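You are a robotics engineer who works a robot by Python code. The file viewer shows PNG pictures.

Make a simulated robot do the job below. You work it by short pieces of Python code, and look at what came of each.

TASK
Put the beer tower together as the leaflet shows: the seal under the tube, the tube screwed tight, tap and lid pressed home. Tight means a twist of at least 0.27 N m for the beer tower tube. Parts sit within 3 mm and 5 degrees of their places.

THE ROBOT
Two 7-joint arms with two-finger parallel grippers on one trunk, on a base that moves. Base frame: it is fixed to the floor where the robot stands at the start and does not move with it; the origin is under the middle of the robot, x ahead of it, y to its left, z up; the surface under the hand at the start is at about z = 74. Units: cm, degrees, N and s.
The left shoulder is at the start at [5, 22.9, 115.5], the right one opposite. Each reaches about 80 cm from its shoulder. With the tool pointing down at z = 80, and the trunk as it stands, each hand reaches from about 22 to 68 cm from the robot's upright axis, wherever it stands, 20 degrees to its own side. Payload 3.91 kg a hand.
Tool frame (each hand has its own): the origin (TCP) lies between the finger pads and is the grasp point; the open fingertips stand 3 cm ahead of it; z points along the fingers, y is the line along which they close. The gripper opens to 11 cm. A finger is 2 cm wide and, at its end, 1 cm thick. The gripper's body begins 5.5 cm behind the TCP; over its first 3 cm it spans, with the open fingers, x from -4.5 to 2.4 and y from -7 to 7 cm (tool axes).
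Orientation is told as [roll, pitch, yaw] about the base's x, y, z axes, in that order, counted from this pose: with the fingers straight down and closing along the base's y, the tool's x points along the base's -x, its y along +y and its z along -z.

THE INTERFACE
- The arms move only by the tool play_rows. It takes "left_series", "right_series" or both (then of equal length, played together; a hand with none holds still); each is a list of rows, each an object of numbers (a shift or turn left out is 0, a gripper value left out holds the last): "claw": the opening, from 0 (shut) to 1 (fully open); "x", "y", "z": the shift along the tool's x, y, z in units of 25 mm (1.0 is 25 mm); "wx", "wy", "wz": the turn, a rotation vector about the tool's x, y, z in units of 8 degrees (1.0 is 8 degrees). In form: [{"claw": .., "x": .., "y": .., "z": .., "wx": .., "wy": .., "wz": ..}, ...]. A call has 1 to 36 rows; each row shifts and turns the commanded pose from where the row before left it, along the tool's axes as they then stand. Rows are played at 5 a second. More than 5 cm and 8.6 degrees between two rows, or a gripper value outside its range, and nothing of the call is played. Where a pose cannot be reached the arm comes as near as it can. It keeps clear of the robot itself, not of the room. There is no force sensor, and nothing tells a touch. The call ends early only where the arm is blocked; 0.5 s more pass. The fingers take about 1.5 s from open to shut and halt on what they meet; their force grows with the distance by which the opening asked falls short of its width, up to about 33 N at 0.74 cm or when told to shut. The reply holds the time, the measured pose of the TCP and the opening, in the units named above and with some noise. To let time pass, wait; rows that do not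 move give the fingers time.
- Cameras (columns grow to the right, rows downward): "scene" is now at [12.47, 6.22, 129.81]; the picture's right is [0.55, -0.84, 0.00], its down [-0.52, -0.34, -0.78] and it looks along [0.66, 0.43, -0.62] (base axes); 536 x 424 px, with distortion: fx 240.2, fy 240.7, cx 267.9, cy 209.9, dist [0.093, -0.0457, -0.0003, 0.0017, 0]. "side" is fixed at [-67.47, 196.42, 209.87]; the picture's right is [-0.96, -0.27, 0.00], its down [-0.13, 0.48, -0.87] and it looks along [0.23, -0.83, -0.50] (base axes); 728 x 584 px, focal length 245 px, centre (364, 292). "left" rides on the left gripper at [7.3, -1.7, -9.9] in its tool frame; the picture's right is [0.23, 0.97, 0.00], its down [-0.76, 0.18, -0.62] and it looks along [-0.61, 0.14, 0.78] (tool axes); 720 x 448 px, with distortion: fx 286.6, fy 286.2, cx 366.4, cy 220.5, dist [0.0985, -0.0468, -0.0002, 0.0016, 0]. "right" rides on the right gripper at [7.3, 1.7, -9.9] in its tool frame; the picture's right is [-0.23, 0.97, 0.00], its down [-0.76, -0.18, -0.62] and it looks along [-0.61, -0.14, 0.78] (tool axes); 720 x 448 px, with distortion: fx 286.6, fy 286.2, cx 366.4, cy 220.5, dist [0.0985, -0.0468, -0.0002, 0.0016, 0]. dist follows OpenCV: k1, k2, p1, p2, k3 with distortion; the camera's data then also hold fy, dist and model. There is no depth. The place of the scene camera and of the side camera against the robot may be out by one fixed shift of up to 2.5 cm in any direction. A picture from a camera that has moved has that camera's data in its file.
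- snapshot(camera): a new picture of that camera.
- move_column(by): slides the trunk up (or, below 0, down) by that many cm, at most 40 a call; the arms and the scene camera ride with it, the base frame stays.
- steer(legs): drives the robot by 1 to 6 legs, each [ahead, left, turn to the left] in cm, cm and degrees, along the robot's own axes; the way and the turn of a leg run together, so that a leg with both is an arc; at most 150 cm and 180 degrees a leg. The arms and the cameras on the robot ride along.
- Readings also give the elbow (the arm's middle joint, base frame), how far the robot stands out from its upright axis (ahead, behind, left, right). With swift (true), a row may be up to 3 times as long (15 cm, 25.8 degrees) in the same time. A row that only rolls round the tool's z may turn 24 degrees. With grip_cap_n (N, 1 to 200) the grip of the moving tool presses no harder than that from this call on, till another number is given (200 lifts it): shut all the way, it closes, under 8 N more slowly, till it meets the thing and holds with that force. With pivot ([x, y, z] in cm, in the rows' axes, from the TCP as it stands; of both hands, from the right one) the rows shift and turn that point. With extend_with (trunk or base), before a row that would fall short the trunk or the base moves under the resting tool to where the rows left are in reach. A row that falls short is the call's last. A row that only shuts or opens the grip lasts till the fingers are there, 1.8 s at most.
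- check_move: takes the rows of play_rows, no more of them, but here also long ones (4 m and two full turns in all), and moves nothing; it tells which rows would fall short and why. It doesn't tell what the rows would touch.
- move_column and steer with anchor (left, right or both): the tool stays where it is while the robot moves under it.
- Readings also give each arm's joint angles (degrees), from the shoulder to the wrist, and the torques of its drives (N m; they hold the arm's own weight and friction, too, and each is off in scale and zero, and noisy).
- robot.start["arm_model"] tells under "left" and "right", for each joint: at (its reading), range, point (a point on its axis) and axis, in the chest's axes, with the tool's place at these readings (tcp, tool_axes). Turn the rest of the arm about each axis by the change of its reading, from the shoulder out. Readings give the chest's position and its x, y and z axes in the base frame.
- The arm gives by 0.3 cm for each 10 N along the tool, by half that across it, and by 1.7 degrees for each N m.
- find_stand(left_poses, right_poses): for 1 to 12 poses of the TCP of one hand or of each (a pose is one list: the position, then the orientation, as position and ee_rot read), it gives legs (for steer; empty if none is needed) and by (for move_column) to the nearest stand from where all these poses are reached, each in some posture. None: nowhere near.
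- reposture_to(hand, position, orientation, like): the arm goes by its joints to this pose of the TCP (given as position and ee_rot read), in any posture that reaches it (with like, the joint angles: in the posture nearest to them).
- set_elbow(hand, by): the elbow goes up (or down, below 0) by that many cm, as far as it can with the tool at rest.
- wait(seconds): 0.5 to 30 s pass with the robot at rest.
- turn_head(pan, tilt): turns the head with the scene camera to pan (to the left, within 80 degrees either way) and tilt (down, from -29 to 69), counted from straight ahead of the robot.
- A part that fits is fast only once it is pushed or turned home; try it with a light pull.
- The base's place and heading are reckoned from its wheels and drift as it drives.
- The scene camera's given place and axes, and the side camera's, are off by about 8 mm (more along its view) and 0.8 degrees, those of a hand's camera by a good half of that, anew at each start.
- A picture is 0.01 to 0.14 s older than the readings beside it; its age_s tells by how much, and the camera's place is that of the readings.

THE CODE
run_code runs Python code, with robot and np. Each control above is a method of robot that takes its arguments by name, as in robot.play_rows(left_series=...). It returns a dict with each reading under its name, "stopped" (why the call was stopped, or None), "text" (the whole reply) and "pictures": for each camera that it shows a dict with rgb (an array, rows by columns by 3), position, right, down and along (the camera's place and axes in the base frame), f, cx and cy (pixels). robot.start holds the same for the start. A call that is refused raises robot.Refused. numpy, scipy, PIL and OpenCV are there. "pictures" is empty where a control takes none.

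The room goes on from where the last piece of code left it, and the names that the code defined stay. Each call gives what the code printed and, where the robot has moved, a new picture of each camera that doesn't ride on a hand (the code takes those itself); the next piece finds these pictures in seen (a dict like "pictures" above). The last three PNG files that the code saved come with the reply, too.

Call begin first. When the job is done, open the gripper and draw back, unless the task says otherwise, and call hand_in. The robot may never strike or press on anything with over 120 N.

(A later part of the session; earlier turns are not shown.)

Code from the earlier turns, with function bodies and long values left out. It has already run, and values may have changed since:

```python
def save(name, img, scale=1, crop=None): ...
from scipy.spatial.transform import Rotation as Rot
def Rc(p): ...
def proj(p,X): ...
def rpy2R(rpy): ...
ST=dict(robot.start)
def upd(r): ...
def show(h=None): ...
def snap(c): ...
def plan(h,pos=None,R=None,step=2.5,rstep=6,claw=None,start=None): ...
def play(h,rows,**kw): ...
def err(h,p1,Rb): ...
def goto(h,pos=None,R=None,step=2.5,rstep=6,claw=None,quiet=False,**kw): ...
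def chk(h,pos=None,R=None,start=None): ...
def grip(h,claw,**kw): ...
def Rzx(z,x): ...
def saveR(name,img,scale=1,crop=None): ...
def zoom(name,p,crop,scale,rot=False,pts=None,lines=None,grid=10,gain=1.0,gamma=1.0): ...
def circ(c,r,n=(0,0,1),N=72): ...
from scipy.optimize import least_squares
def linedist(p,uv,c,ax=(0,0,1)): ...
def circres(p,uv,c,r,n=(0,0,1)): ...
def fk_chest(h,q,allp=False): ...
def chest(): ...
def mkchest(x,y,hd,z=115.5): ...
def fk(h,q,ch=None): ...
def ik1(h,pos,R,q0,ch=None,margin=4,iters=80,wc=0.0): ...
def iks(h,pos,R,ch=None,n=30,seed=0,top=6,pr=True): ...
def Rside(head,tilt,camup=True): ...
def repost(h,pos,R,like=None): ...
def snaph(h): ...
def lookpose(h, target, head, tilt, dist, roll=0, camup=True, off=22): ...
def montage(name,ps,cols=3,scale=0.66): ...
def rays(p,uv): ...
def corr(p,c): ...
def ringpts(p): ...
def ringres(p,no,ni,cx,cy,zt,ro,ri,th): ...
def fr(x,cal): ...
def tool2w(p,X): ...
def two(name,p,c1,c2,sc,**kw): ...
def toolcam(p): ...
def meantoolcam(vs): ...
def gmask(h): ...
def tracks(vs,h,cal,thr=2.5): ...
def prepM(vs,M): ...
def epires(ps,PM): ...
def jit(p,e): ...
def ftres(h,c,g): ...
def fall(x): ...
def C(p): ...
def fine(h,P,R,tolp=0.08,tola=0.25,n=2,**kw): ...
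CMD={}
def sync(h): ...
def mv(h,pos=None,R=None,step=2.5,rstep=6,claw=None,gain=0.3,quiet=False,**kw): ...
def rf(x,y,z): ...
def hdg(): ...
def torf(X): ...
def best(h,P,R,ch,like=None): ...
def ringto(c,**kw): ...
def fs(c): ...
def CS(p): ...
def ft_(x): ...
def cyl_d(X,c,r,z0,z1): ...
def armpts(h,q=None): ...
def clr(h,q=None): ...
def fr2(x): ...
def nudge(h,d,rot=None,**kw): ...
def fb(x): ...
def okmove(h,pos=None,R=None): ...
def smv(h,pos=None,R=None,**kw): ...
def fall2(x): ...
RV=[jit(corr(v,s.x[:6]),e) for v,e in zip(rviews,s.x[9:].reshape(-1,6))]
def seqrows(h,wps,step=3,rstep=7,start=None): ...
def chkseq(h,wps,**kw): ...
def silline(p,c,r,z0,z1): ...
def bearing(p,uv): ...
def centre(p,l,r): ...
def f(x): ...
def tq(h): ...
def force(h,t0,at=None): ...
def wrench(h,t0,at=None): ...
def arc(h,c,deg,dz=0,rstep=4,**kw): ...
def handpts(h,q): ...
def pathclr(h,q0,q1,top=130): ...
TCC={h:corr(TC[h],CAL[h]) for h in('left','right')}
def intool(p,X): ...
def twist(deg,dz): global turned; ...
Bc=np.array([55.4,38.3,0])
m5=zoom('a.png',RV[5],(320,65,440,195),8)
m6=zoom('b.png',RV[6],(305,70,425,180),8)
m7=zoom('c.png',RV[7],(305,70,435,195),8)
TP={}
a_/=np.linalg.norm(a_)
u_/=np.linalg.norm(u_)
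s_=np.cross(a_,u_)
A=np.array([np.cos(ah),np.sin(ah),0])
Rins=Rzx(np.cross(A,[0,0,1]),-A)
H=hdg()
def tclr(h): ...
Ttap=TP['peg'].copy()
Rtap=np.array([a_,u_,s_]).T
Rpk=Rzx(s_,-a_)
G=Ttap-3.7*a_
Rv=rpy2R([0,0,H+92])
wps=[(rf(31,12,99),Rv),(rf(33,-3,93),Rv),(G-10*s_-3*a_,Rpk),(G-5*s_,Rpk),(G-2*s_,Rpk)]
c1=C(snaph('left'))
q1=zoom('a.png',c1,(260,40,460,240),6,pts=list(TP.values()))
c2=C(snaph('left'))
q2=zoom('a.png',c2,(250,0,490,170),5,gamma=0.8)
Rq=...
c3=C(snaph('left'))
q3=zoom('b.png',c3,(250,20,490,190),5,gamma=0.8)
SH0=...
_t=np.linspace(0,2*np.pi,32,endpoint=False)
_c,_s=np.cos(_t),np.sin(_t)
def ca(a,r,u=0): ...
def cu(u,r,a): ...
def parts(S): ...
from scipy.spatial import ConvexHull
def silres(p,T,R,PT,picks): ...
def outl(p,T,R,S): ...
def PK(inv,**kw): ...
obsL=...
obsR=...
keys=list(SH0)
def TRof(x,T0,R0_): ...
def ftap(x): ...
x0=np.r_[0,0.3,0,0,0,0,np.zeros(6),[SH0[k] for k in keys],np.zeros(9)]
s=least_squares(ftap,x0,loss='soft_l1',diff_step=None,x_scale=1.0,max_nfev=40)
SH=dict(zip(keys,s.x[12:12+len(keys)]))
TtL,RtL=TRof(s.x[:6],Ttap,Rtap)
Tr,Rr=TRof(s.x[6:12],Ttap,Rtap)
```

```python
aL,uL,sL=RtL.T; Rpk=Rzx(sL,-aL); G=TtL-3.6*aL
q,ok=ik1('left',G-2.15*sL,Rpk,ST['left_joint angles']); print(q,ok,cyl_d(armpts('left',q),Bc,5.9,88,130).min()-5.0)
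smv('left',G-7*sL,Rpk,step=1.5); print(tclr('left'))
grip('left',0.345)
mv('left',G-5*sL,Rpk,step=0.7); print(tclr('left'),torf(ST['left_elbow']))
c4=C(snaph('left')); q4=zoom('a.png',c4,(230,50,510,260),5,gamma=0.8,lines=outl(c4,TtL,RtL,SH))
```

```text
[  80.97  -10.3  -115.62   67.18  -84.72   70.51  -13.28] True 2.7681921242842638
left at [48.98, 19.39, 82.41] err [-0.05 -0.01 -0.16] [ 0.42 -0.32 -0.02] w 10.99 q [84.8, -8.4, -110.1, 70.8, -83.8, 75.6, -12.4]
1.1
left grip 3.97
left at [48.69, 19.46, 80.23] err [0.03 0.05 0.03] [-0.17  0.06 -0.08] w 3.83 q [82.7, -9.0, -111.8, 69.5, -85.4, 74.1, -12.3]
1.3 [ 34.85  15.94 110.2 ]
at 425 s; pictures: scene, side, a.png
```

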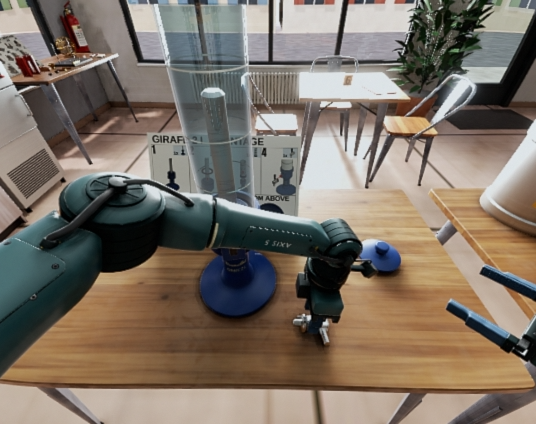

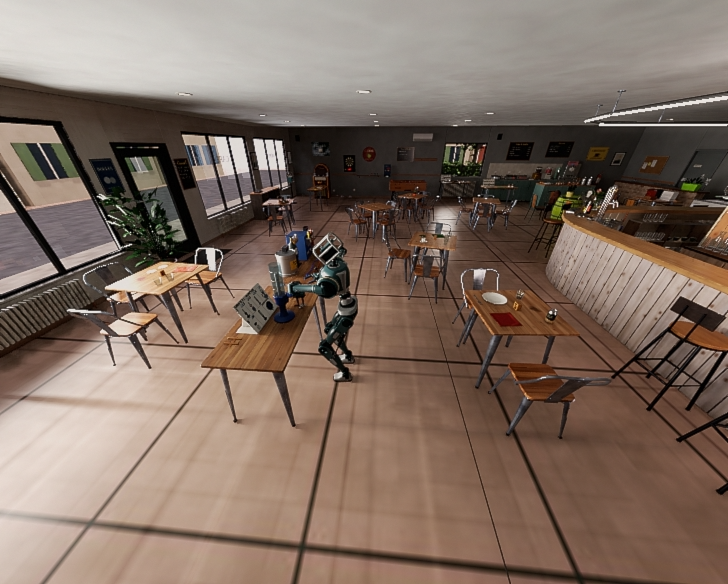

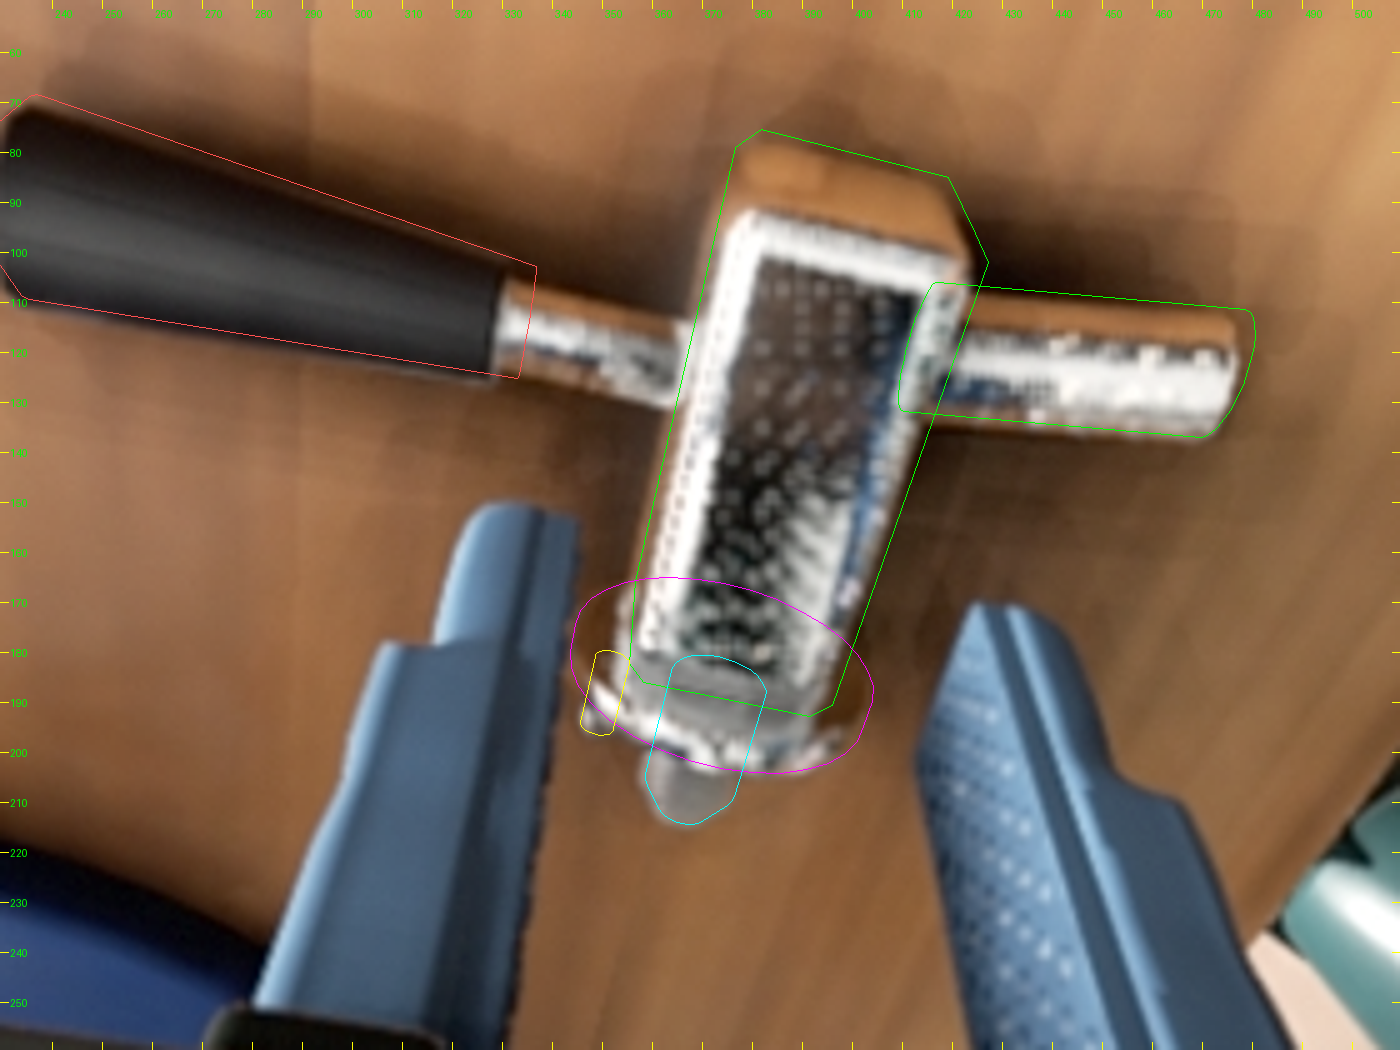

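```python
SH['h0']=3.05; PT=parts(SH)
pk4=PK(q4,handle=[(35,103),(270,190),(505,275),(480,383),(250,348),(25,305)],spout=[(990,293),(1225,315),(1210,437),(960,425),(1238,370)],body=[(770,140),(850,160),(940,200),(970,280),(905,450),(850,620),(715,190),(670,390),(635,570)],peg=[(640,778),(650,808),(690,828),(735,800)],flange=[(590,695),(760,775),(830,760)])
def fittap(obs,T0,R0_,pr=(1,3)):
    def f(x):
        T,R=TRof(x,T0,R0_); return np.concatenate([silres(p,T,R,PT,pk)/0.7 for p,pk in obs]+[x[:3]/pr[0],x[3:]/pr[1]])
    s=least_squares(f,np.zeros(6),loss='soft_l1'); print('dx',s.x,'rms',np.sqrt(np.mean(s.fun**2)),'sd',np.sqrt(np.diag(np.linalg.inv(s.jac.T@s.jac))))
    return TRof(s.x,T0,R0_)
def Rintool(p,R): return Rc(TCC[p['h']])@Rc(p).T@R
T4,R4=fittap([(c4,pk4)],TtL,RtL,(0.3,0.7))
g=intool(c4,T4-3.6*R4[:,0]); Rl_=Rintool(c4,R4); print(g,Rl_)
nudge('left',CMD['left'][1]@np.array([g[0],g[1],0]))
nudge('left',CMD['left'][1]@np.array([0,0,g[2]-2.2]),step=0.5); print(tclr('left'),err('left',*CMD['left']))
c5=C(snaph('left')); q5=zoom('a.png',c5,(210,70,510,280),4,gamma=0.8)
```

```text
dx [ 0.02  0.11 -0.04 -0.13  0.63  0.44] rms 1.0384784008853472 sd [0.03 0.03 0.06 0.54 0.62 0.28]
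[ 0.05 -0.03  4.93] [[-1.   -0.    0.  ]
 [ 0.   -1.    0.01]
 [ 0.    0.01  1.  ]]
left at [48.69, 19.46, 80.23] err [ 0.06 -0.    0.02] [-0.12  0.04 -0.06] w 3.83 q [82.7, -9.0, -111.8, 69.5, -85.4, 74.1, -12.3]
left at [48.4, 19.56, 77.4] err [0.05 0.08 0.13] [-0.04  0.16 -0.05] w 3.83 q [79.6, -9.8, -113.7, 67.2, -87.1, 71.9, -12.9]
1.7 (array([0.05, 0.08, 0.13]), array([-0.04,  0.16, -0.05]))
at 427 s; pictures: scene, side, a.png
```

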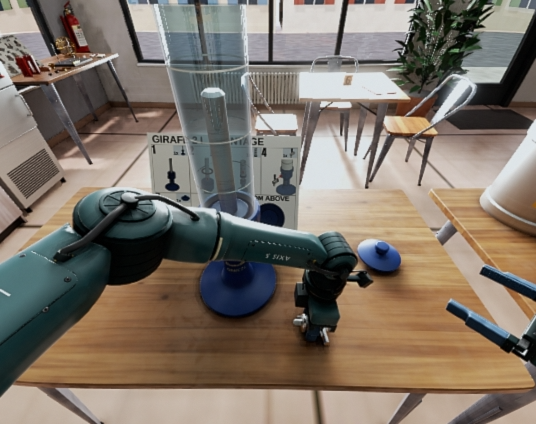

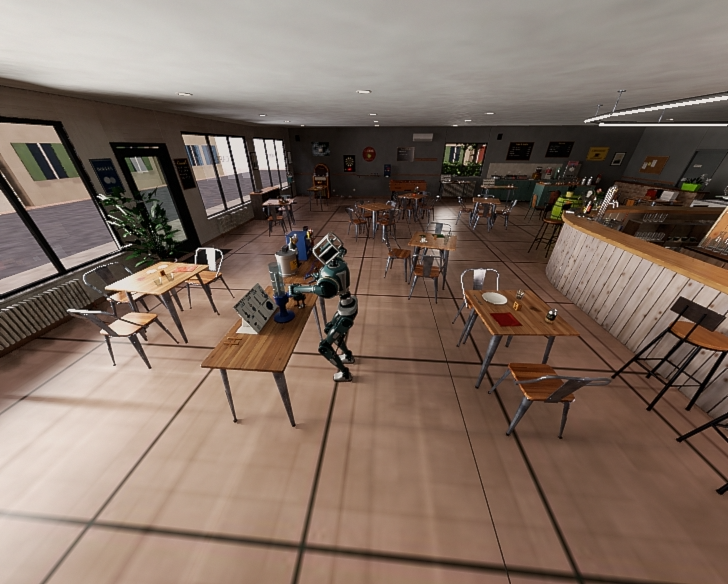

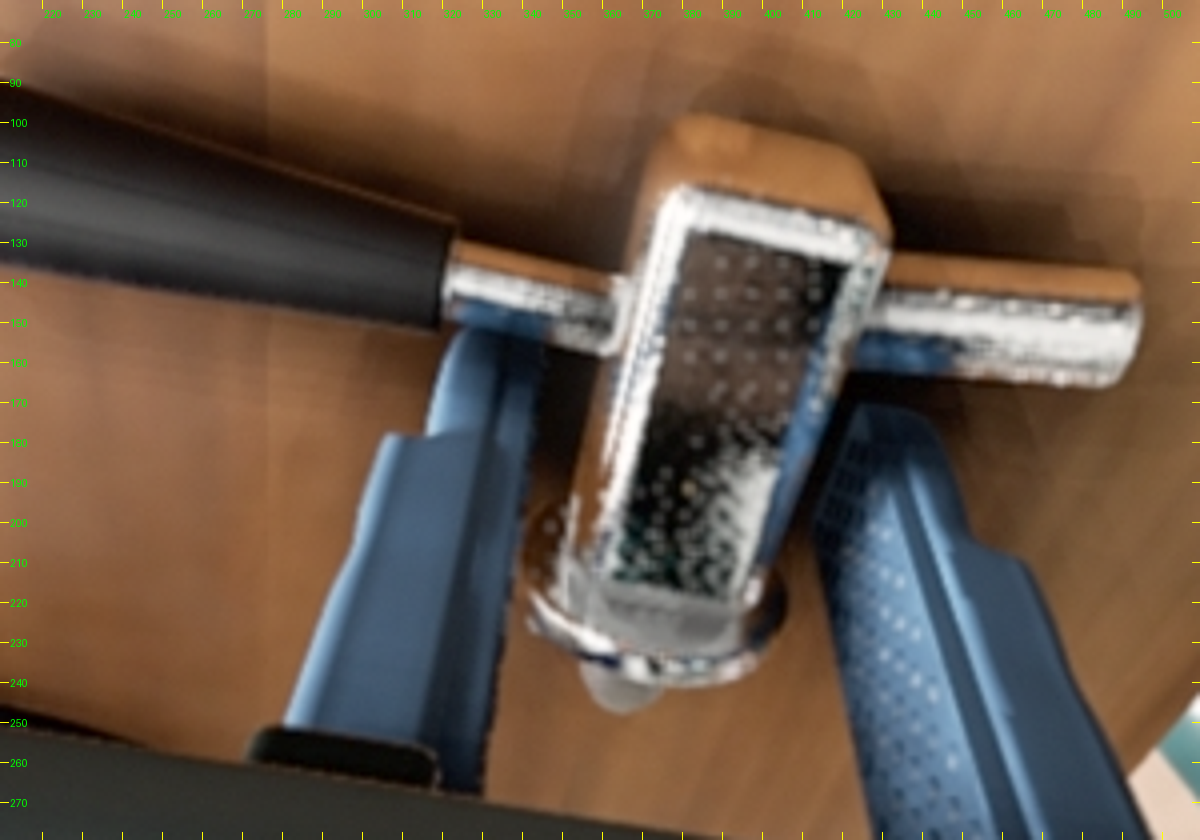

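```python
grip('left',0,grip_cap_n=200); upd(robot.wait(seconds=0.7)); show('left')
c6=C(snaph('left')); q6=zoom('a.png',c6,(180,70,510,280),4,gamma=0.8)
nudge('left',-3*sL,step=0.6); nudge('left',-5*sL+rf(-3,0,0)-rf(0,0,0),step=1); print(tclr('left'))
c7=C(snaph('left')); q7=zoom('b.png',c7,(180,70,510,280),4,gamma=0.8)
```

```text
left grip 2.32
left [48.44, 19.59, 77.43] [5.2, -4.9, 102.1] w 2.32 q [79.6, -9.7, -113.7, 67.2, -87.1, 71.9, -13.0] el [37.75, 42.86, 108.57]
t 428.2 base [7.47, 19.32, 12.7] chest [7.47, 19.46, 114.76] stopped None
left at [48.69, 19.38, 80.43] err [0.09 0.06 0.08] [ 0.08  0.08 -0.16] w 2.32 q [82.8, -9.1, -111.6, 69.5, -85.4, 74.4, -12.2]
left at [46.32, 18.34, 85.41] err [0.07 0.1  0.06] [ 0.08  0.08 -0.16] w 2.32 q [88.5, -7.4, -108.0, 79.0, -83.2, 77.7, -5.8]
2.1
at 431 s; pictures: scene, side, a.png, b.png
```

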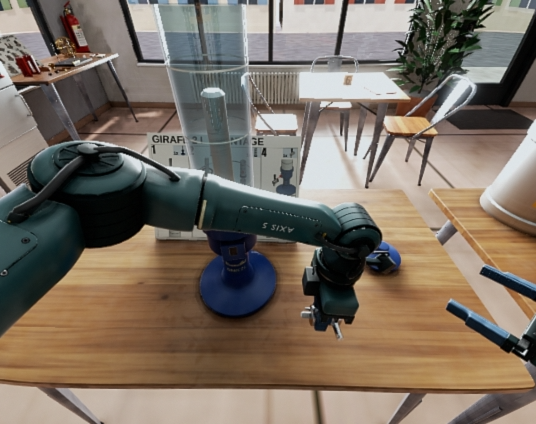

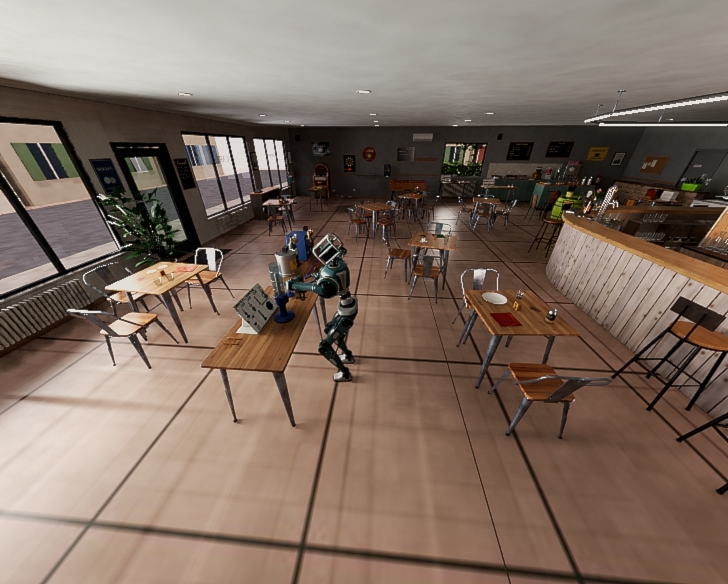

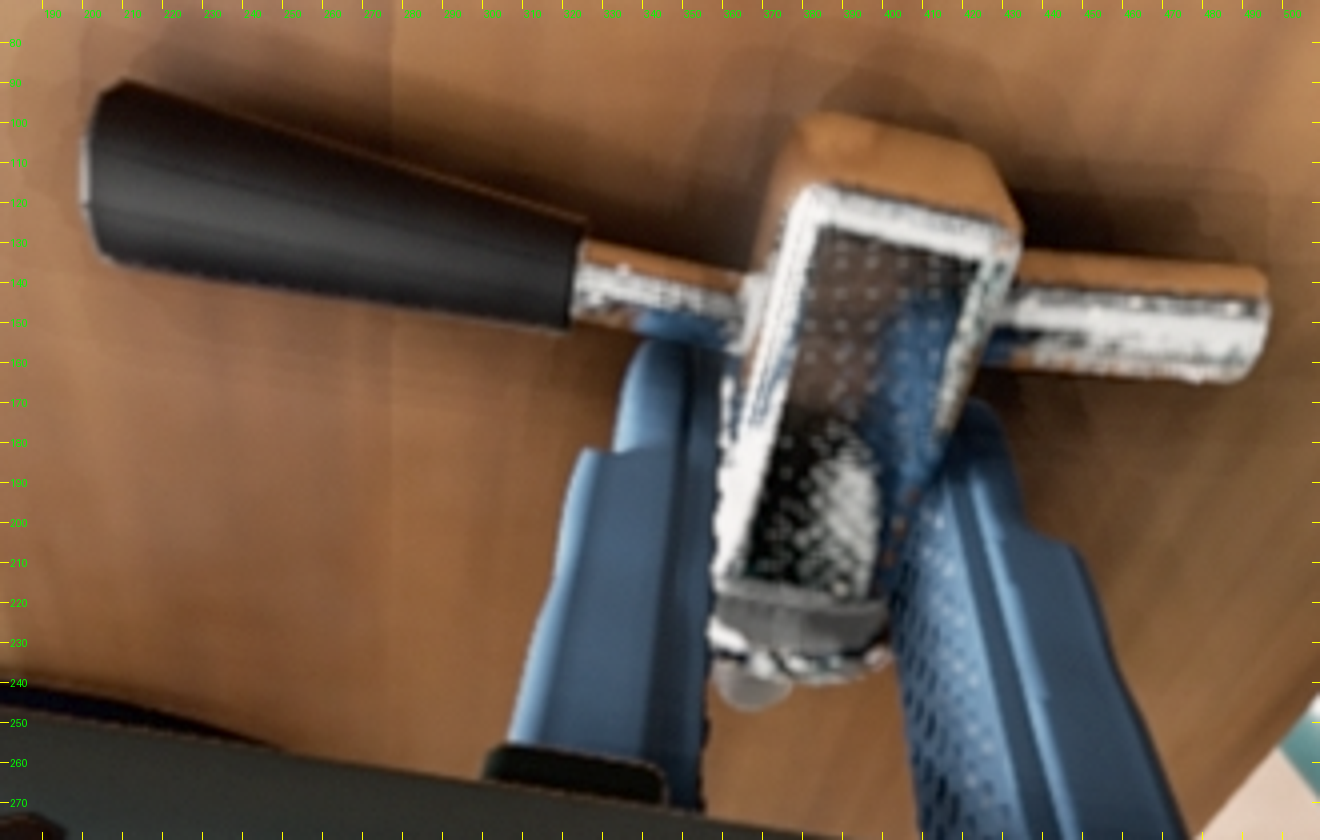

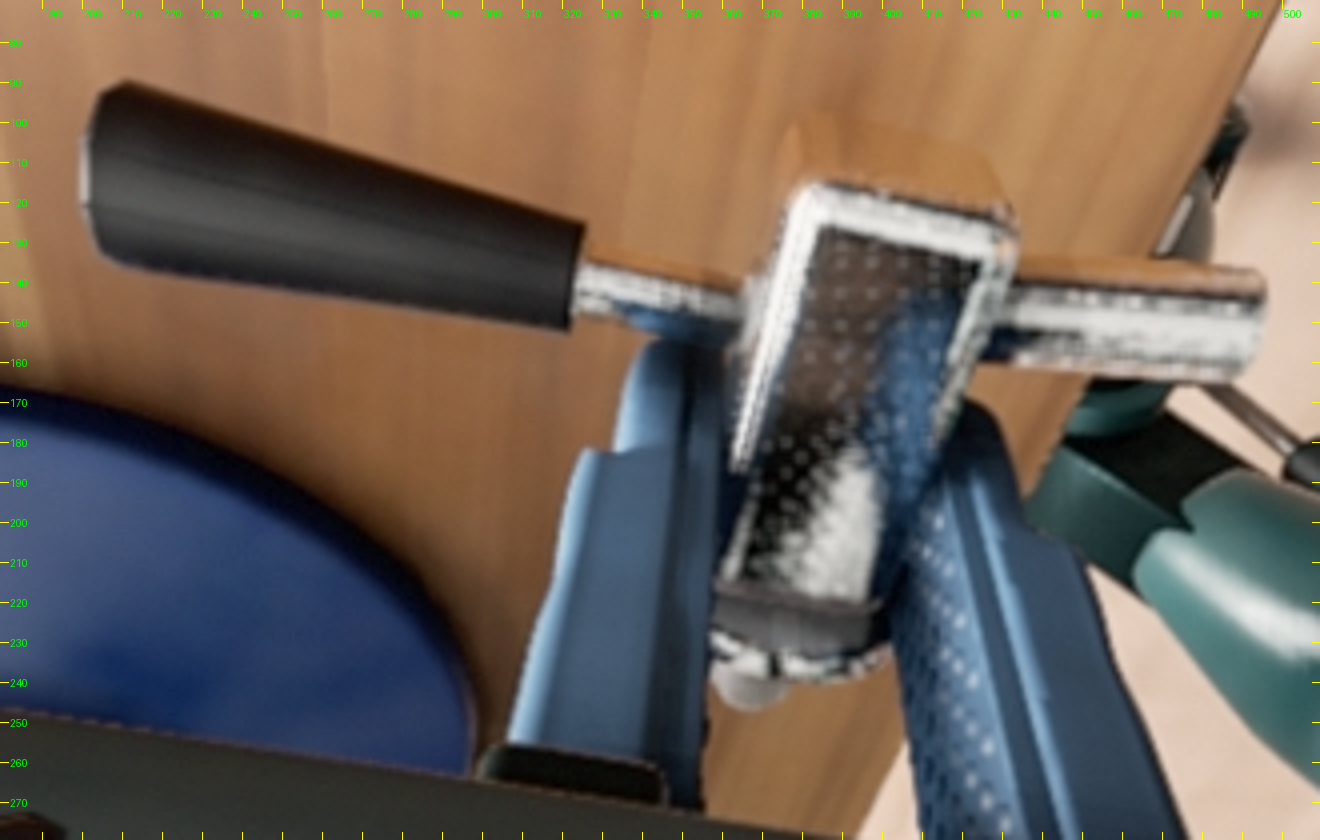

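```python
TAPT=np.array([-3.6,0,2.2]); SK=np.array([49.55,35.88,92.82])
def tcp_for(peg,R): return np.array(peg)-R@TAPT
Ppre=tcp_for(SK-7*A,Rins); print(torf(Ppre))
wps=[(rf(33,-3,93),Rpk),(Ppre,Rins),(tcp_for(SK+2.5*A,Rins),Rins)]
chkseq('left',wps)
q=np.array(ST['left_joint angles']); st=CMD['left']
for P,R in wps:
    for t in(0.25,0.5,0.75,1):
        Pi=st[0]+(P-st[0])*t; Ri=st[1]@Rot.from_rotvec(t*Rot.from_matrix(st[1].T@R).as_rotvec()).as_matrix()
        q,ok=ik1('left',Pi,Ri,q); print(ok,np.round(q),round(cyl_d(armpts('left',q),Bc,5.9,88,130).min()-5,1),round(cyl_d(handpts('left',q),Bc,5.9,88,130).min(),1))
    st=(P,R)
```

```text
[33.88  6.99 92.82]
22 every row is in reach
True [  91.   -4. -107.   86.  -82.   78.   -3.] 3.2 7.7
True [  94.   -0. -106.   93.  -82.   79.   -0.] 3.6 6.9
True [  96.    3. -104.   99.  -80.   80.    2.] 4.1 6.5
True [  98.    7. -103.  104.  -79.   81.    4.] 4.9 6.3
True [ 100.   21. -107.  127. -107.   64.    3.] 9.7 5.9
True [  94.   40. -114.  140. -146.   47.   -1.] 10.4 6.1
True [  58.   61.  -92.  136. -159.   16.  -37.] 10.7 7.1
True [  56.   63.  -97.  120. -160.  -28.  -58.] 10.0 8.7
True [  60.   61.  -99.  116. -160.  -30.  -55.] 8.1 6.7
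True [  63.   59. -100.  111. -160.  -33.  -52.] 6.3 5.0
True [  66.   57. -102.  106. -160.  -35.  -50.] 4.7 3.4
True [  68.   55. -103.  101. -160.  -38.  -47.] 3.4 1.6
at 431 s; pictures: scene, side
```

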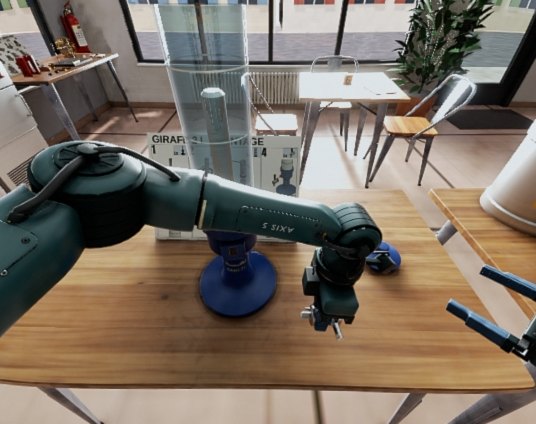

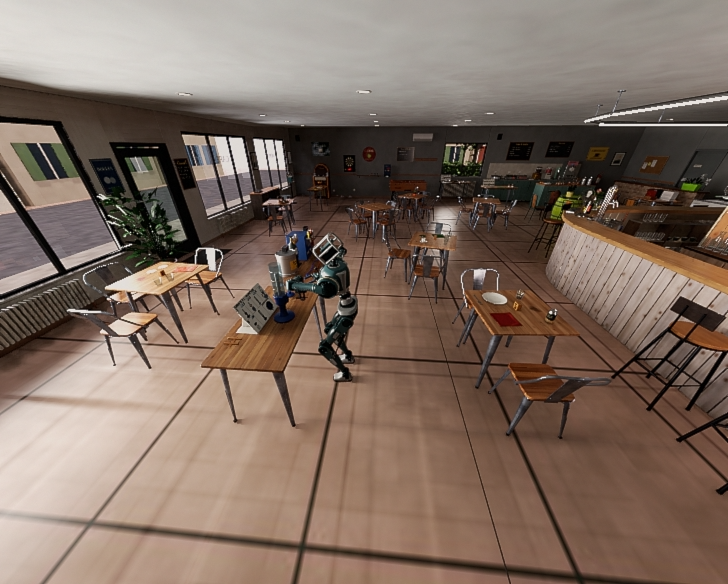

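```python
mv('left',*wps[0],step=1.5); print(tclr('left'))
st=CMD['left']; P,R=wps[1]
for t in(0.33,0.66,1):
    Pi=st[0]+(P-st[0])*t; Ri=st[1]@Rot.from_rotvec(t*Rot.from_matrix(st[1].T@R).as_rotvec()).as_matrix()
    r=mv('left',Pi,Ri,rstep=4); print(tclr('left'),torf(ST['left_elbow']))
d1=C(snaph('left')); save('l.png',d1['rgb'],1.8)
```

```text
left at [40.34, 24.05, 93.04] err [-0.03 -0.07 -0.04] [ 0.03  0.1  -0.18] w 2.32 q [98.1, 6.8, -103.0, 104.4, -79.4, 81.0, 4.2]
3.8
left at [39.84, 27.3, 92.88] err [ 0.01 -0.03  0.07] [-0.08 -0.09  0.01] w 2.32 q [97.0, 26.9, -109.1, 132.0, -120.7, 60.3, 2.8]
5.4 [ 33.5   35.56 118.26]
left at [39.37, 30.49, 93.03] err [ 0.01  0.05 -0.14] [-0.08  0.23  0.08] w 2.32 q [74.4, 55.6, -105.6, 139.3, -163.8, 29.7, -18.3]
6.1 [ 22.96  47.68 109.36]
left at [38.86, 33.97, 92.87] err [ 0.04 -0.06 -0.05] [ 0.04 -0.09  0.1 ] w 2.32 q [52.9, 62.9, -94.5, 119.0, -163.0, -28.0, -55.6]
8.2 [ 17.63  49.76 105.76]
at 441 s; pictures: scene, side, l.png
```

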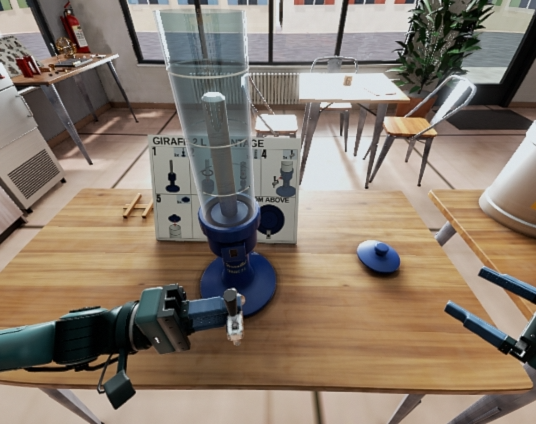

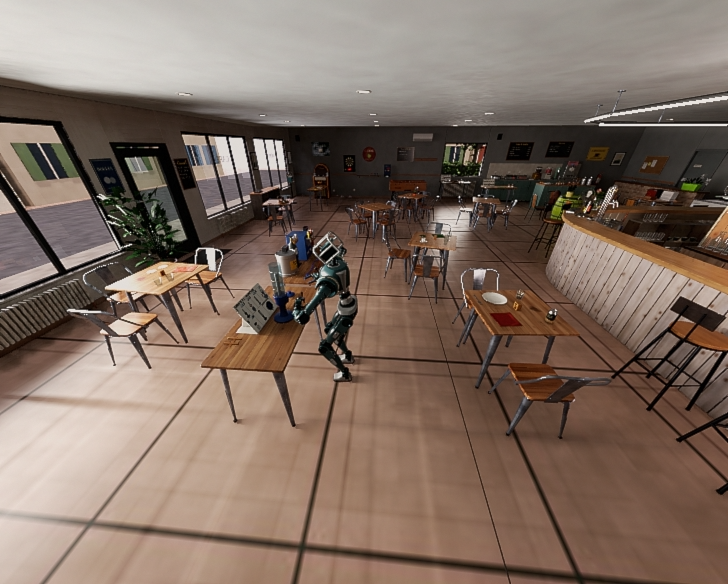

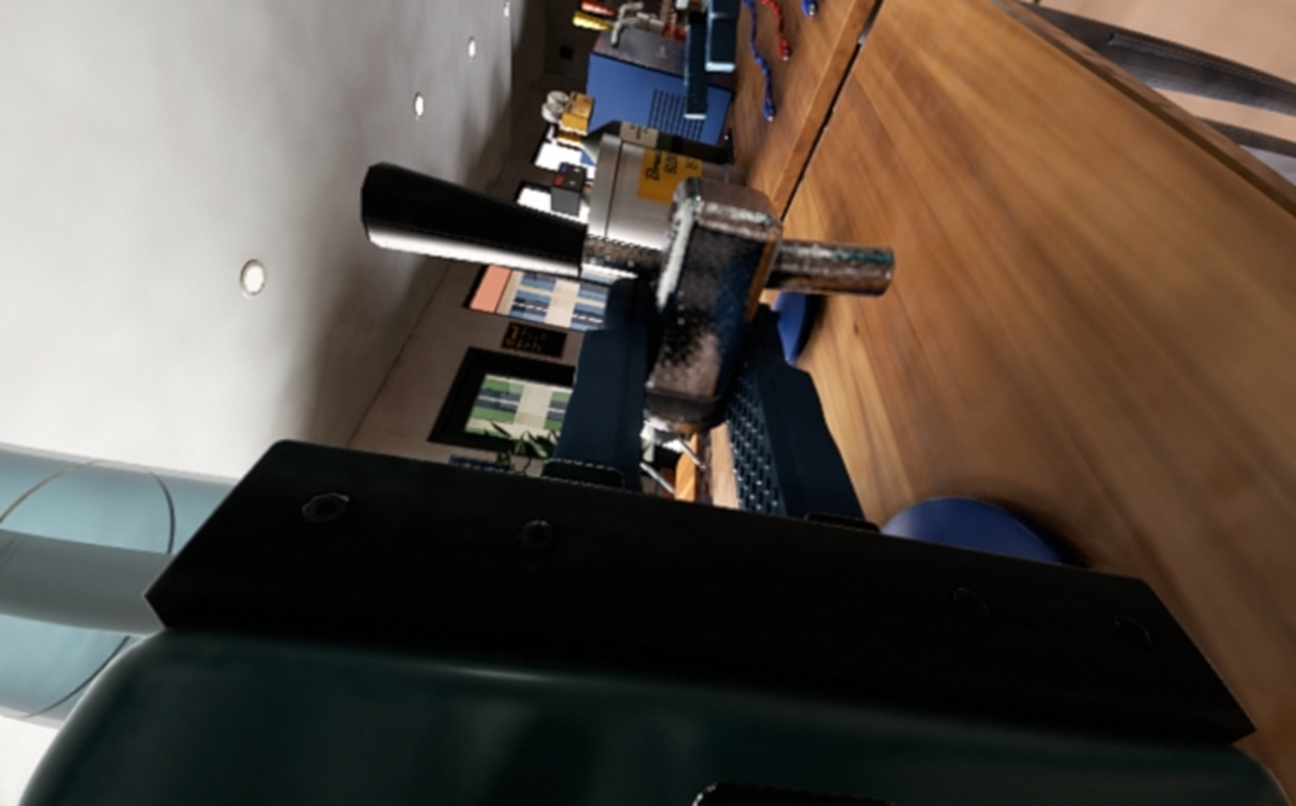

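```python
r=upd(robot.set_elbow(hand='left',by=5)); show('left')
smv('left',tcp_for(SK-3*A,Rins),Rins,step=1); print(tclr('left'))
tg=SK-3*A+[0,0,0.5]
vp=[lookpose('right',tg,H+hd,tl,ds,ro,camup=True) for hd,tl,ds,ro in[(55,-12,24,0),(90,-10,23,0),(70,30,24,0)]]
for P,R in vp: print(torf(P),np.linalg.norm(P+3*R[:,2]-tg))
ev=[]
if chkseq('right',[(rf(36,-18,94),vp[0][1])]+vp):
    mv('right',rf(36,-18,94),vp[0][1])
    for P,R in vp: mv('right',P,R,step=1.5); upd(robot.wait(seconds=0.5)); ev.append(C(snaph('right')))
e_=[zoom('abc'[i]+'.png',ev[i],(270,10,490,220),6,gamma=0.7) for i in range(len(ev))]
```

```text
left [38.89, 33.97, 92.87] [-90.0, 0.1, 22.2] w 2.32 q [78.4, 58.5, -124.8, 119.3, -136.2, -34.8, -77.9] el [17.94, 71.64, 110.45]
t 441.9 base [7.47, 19.32, 12.7] chest [7.51, 19.34, 115.17] stopped None
left at [42.6, 35.42, 92.69] err [0.01 0.   0.13] [-0.2 -0.3  0.2] w 2.32 q [81.1, 55.2, -125.0, 111.8, -138.2, -38.4, -70.8]
4.8
[35.03 -4.23 92.39] 9.42022815000845
[42.1  -5.25 92.61] 8.444983873970369
[ 38.81  -3.22 100.88] 9.42022815000845
20 every row is in reach
right at [46.66, 9.98, 94.11] err [-0.03 -0.04 -0.11] [0.01 0.02 0.24] w 11.01 q [33.0, 76.1, -83.2, 120.0, -129.6, -45.1, -0.9]
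right at [42.7, 23.21, 92.48] err [-0.12 -0.08 -0.09] [-0.08  0.08 -0.36] w 11.01 q [26.6, 53.0, -78.9, 121.8, -110.4, -30.7, -32.9]
right at [49.69, 23.57, 92.41] err [0.   0.16 0.2 ] [ 0.28  0.12 -0.46] w 11.01 q [70.8, 44.3, -112.4, 91.7, -151.1, -55.1, 34.9]
right at [46.08, 24.83, 100.96] err [-0.05  0.14 -0.08] [ 0.38 -0.15  0.06] w 11.01 q [113.3, 48.7, -126.3, 131.1, -133.4, 9.4, 46.7]
at 453 s; pictures: scene, side, a.png, b.png, c.png
```

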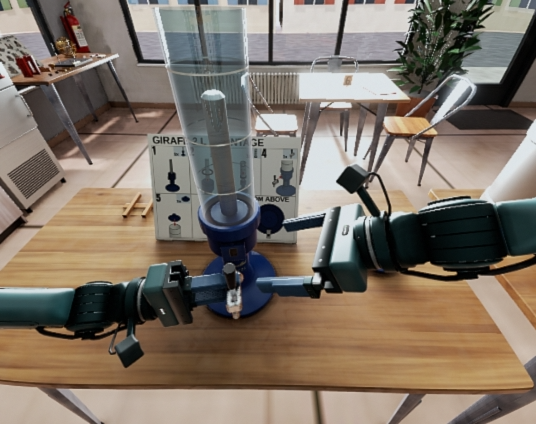

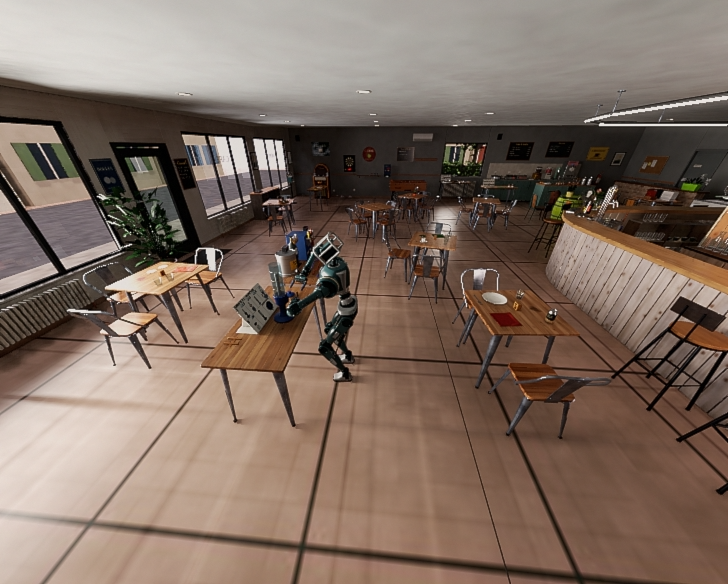

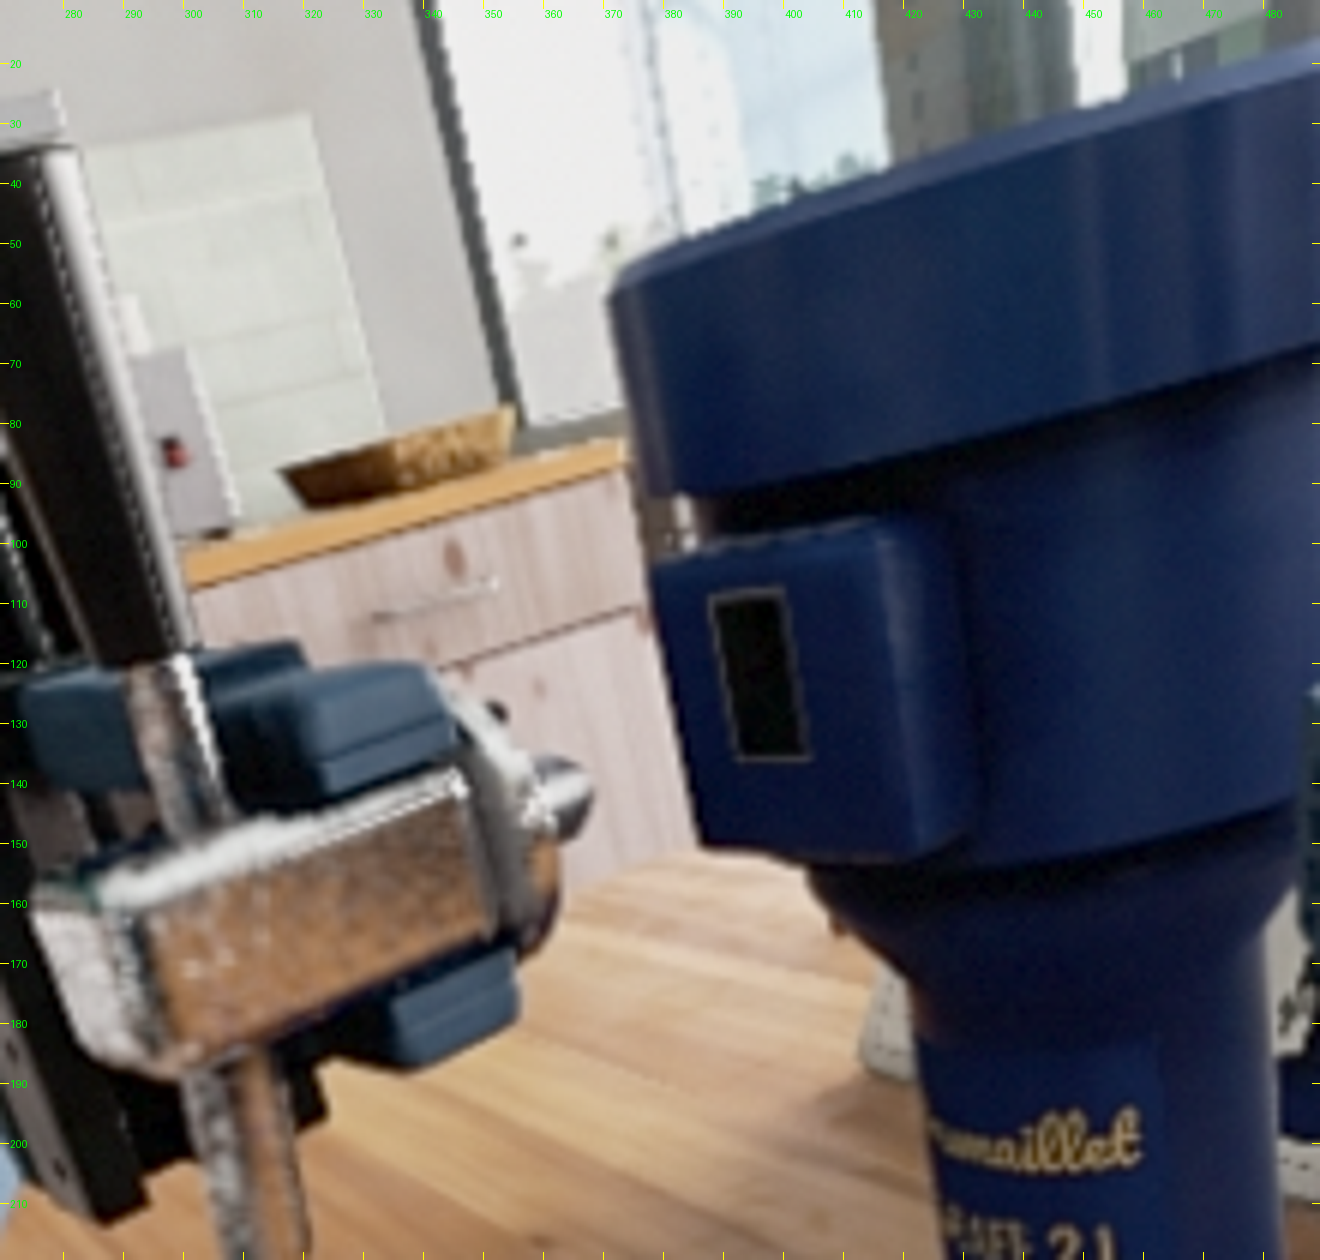

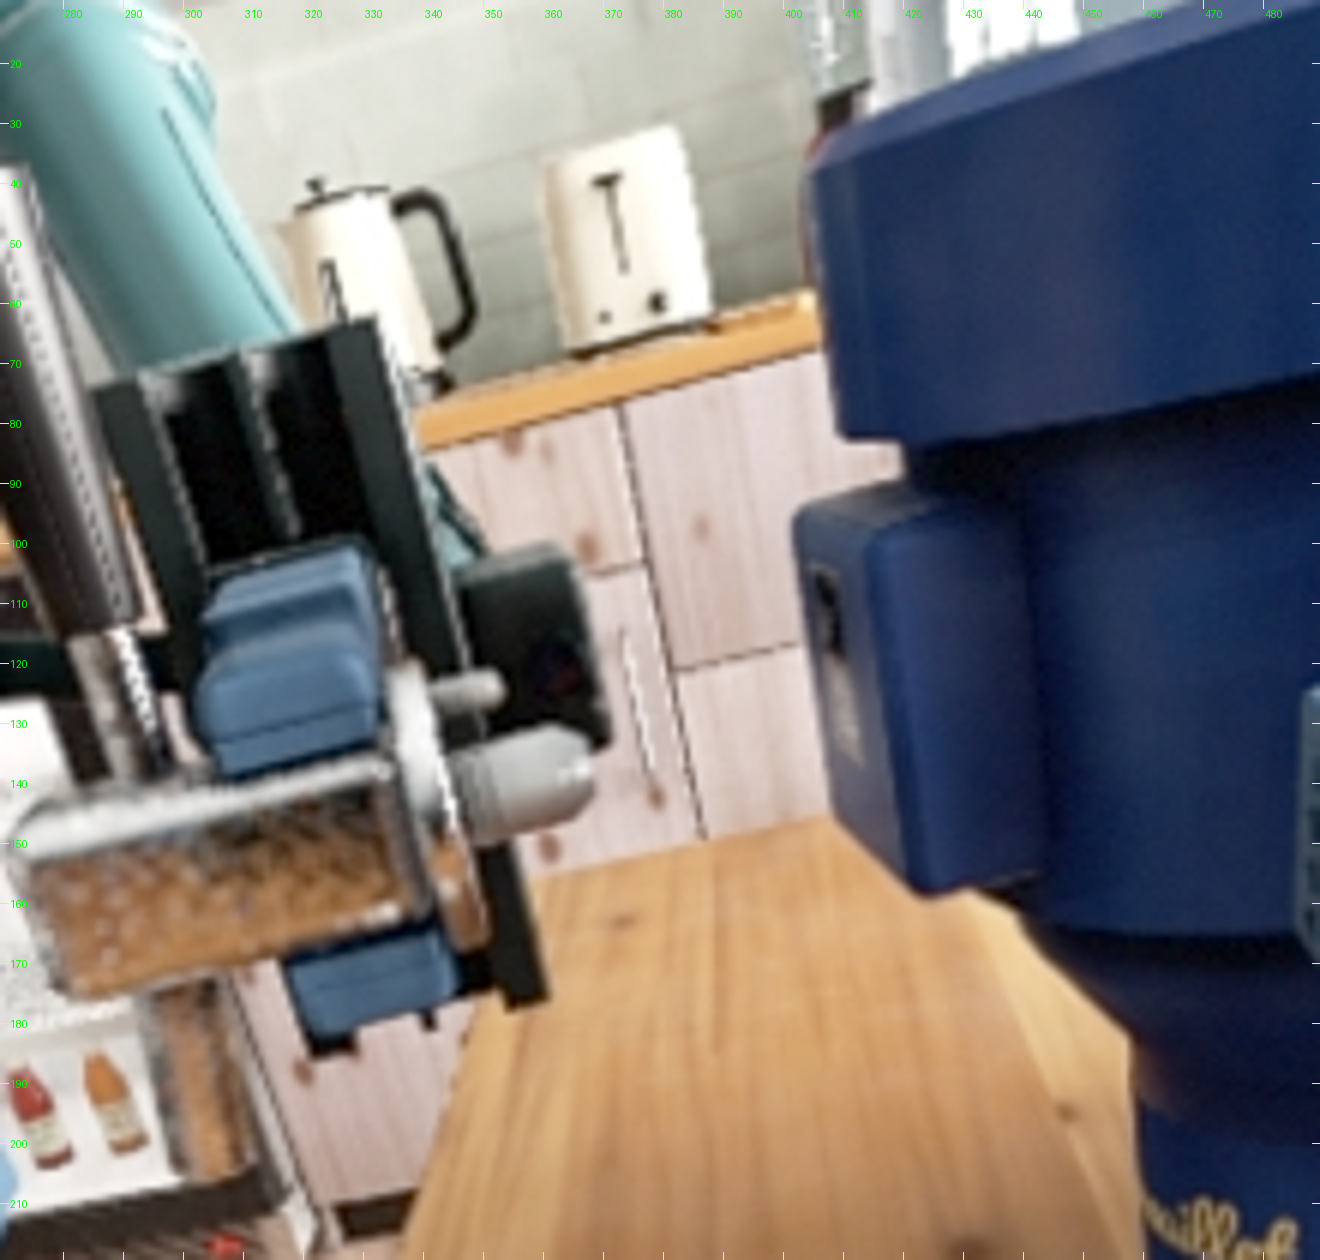

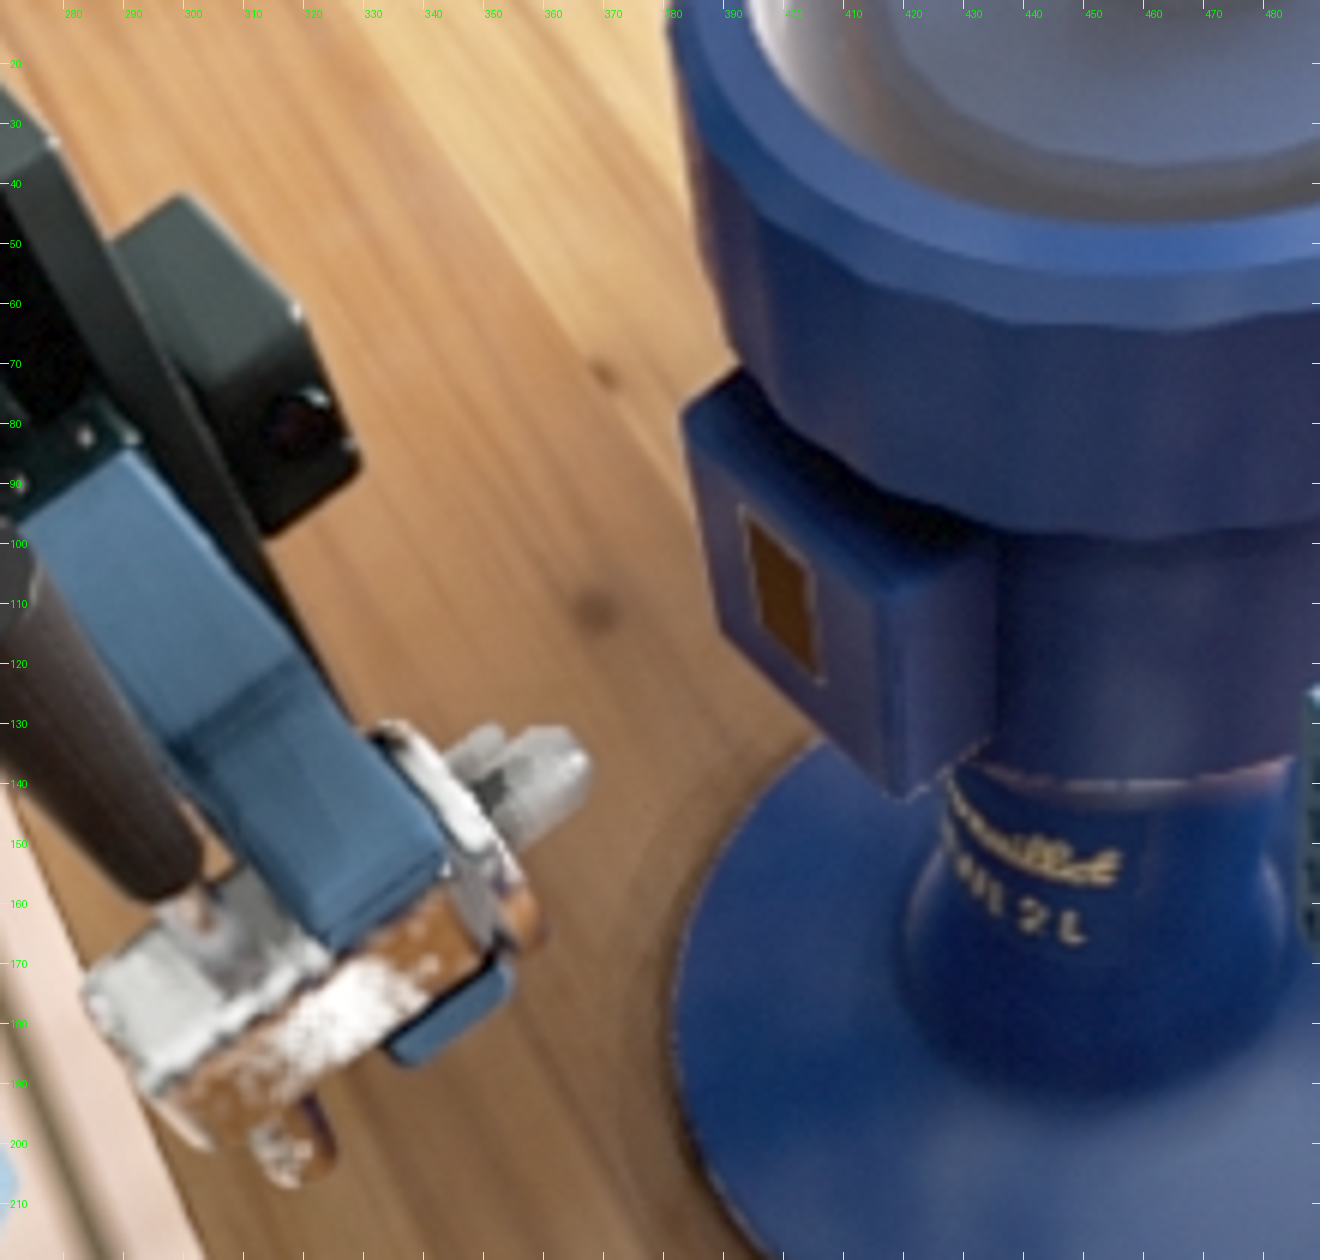

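```python
ea,eb,ec=e_
tapobs=[PK(ea,peg=[(560,755),(594,795),(570,838)],handle=[(80,165),(140,410),(192,640),(90,645),(10,450)],body=[(33,915),(75,1040),(160,1080),(400,975),(280,815)],flange=[(445,680),(520,745),(560,890),(535,950)],spout=[(185,1110),(220,1250),(285,1100),(310,1230)],pin=[(503,703)]),
 PK(eb,peg=[(470,740),(560,724),(594,770),(570,815),(490,843)],pin=[(440,678),(490,672),(505,690),(470,710)],flange=[(405,660),(487,925),(470,950)],body=[(10,835),(70,995),(280,958),(380,928),(200,785)],spout=[(172,1170),(210,1185),(250,1150),(222,985),(143,1020)],handle=[(35,185),(85,400),(135,610),(45,630)]),
 PK(ec,peg=[(540,727),(575,735),(592,770),(560,820),(520,847)],pin=[(455,745),(490,723)],flange=[(390,718),(450,770),(545,910),(535,950)],body=[(82,990),(145,1100),(205,1148),(120,945)],spout=[(295,1187),(335,1160)],handle=[(125,885),(60,790),(10,705),(203,840)])]
dec=[[ea(709,594),ea(783,586),ea(811,760),ea(737,759)],[None,None,eb(866,770),None],[ec(741,505),ec(812,568),ec(824,686),ec(754,619)]]
neck=[[ea(912,1000),ea(935,1230),ea(1265,950),ea(1282,1200)],[eb(1133,1060),eb(1145,1220)],[]]
col=[[ea(612,320),ea(640,470)],[eb(812,200),eb(838,420)],[ec(672,50),ec(700,240)]]
def sockgeo(x):
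    a=np.array([np.cos(np.radians(x[3])),np.sin(np.radians(x[3])),0]); l=np.cross([0,0,1],a); z=np.array([0,0,1.]); c=x[:3]
    return a,np.array([c+0.7*l+1.57*z,c-0.7*l+1.57*z,c-0.7*l-0.7*z,c+0.7*l-0.7*z]),c+6.4*a
def joint(views,tapobs,dec,neck,col,T0,R0_,S0,tprior=(1,2)):
    n=len(views)
    def f(x):
        T,R=TRof(x[:6],T0,R0_); a,cs_,ax=sockgeo(x[6:10]); E=x[10:].reshape(n,3); r=[x[:3]/tprior[0],x[3:6]/tprior[1],[(x[9]-S0[3])/1.0],E.ravel()/0.1]
        for i,v in enumerate(views):
            p=dict(v); p['position']=v['position']+E[i]
            r.append(silres(p,T,R,PT,tapobs[i])/0.7)
            for uv,c in zip(dec[i],cs_):
                if uv is not None: r.append((proj(p,c)[0]-uv)/0.5)
            r.append([(abs(linedist(p,uv,ax))-2.97)/0.08 for uv in neck[i]]+[(abs(linedist(p,uv,ax))-5.88)/0.08 for uv in col[i]])
        return np.concatenate(r)
    s=least_squares(f,np.r_[np.zeros(6),S0,np.zeros(3*n)],loss='soft_l1')
    T,R=TRof(s.x[:6],T0,R0_); a,cs_,ax=sockgeo(s.x[6:10]); F=np.array([a,np.cross([0,0,1],a),[0,0,1]])
    print('rms',np.sqrt(np.mean(s.fun**2)),'socket',s.x[6:10],'axis',ax,'E',s.x[10:]); 
    Rgoal=np.array([a,[0,0,1],np.cross(a,[0,0,1])]).T; rv=np.degrees(Rot.from_matrix(Rgoal@R.T).as_rotvec())
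    print('peg tip rel socket (along,left,up)',F@(T-s.x[6:9]),'turn needed (along,left,up)',F@rv)
    return T,R,s.x[6:10],rv,s.x[10:].reshape(n,3)
Rtap0=np.array([A,[0,0,1],np.cross(A,[0,0,1])]).T
Tn,Rn_,Sx,rv,E=joint(ev,tapobs,dec,neck,col,SK-3*A,Rtap0,np.r_[SK,22.2])
for i in(1,2):
    p=dict(ev[i]); p['position']=p['position']+E[i]; a,cs_,ax=sockgeo(Sx)
    zoom('ab'[i-1]+'.png',p,(240,10,490,220),5,gamma=0.7,lines=outl(p,Tn,Rn_,SH)+[np.r_[cs_,cs_[:1]]])
```

```text
rms 1.6995954124362334 socket [49.59 35.79 92.79 22.39] axis [55.5  38.23 92.79] E [ 0.04  0.03 -0.08 -0.05  0.03 -0.02  0.01 -0.07  0.16]
peg tip rel socket (along,left,up) [-3.18  0.44 -0.06] turn needed (along,left,up) [ 0.06 -0.16 -0.04]
at 453 s; pictures: a.png, b.png
```

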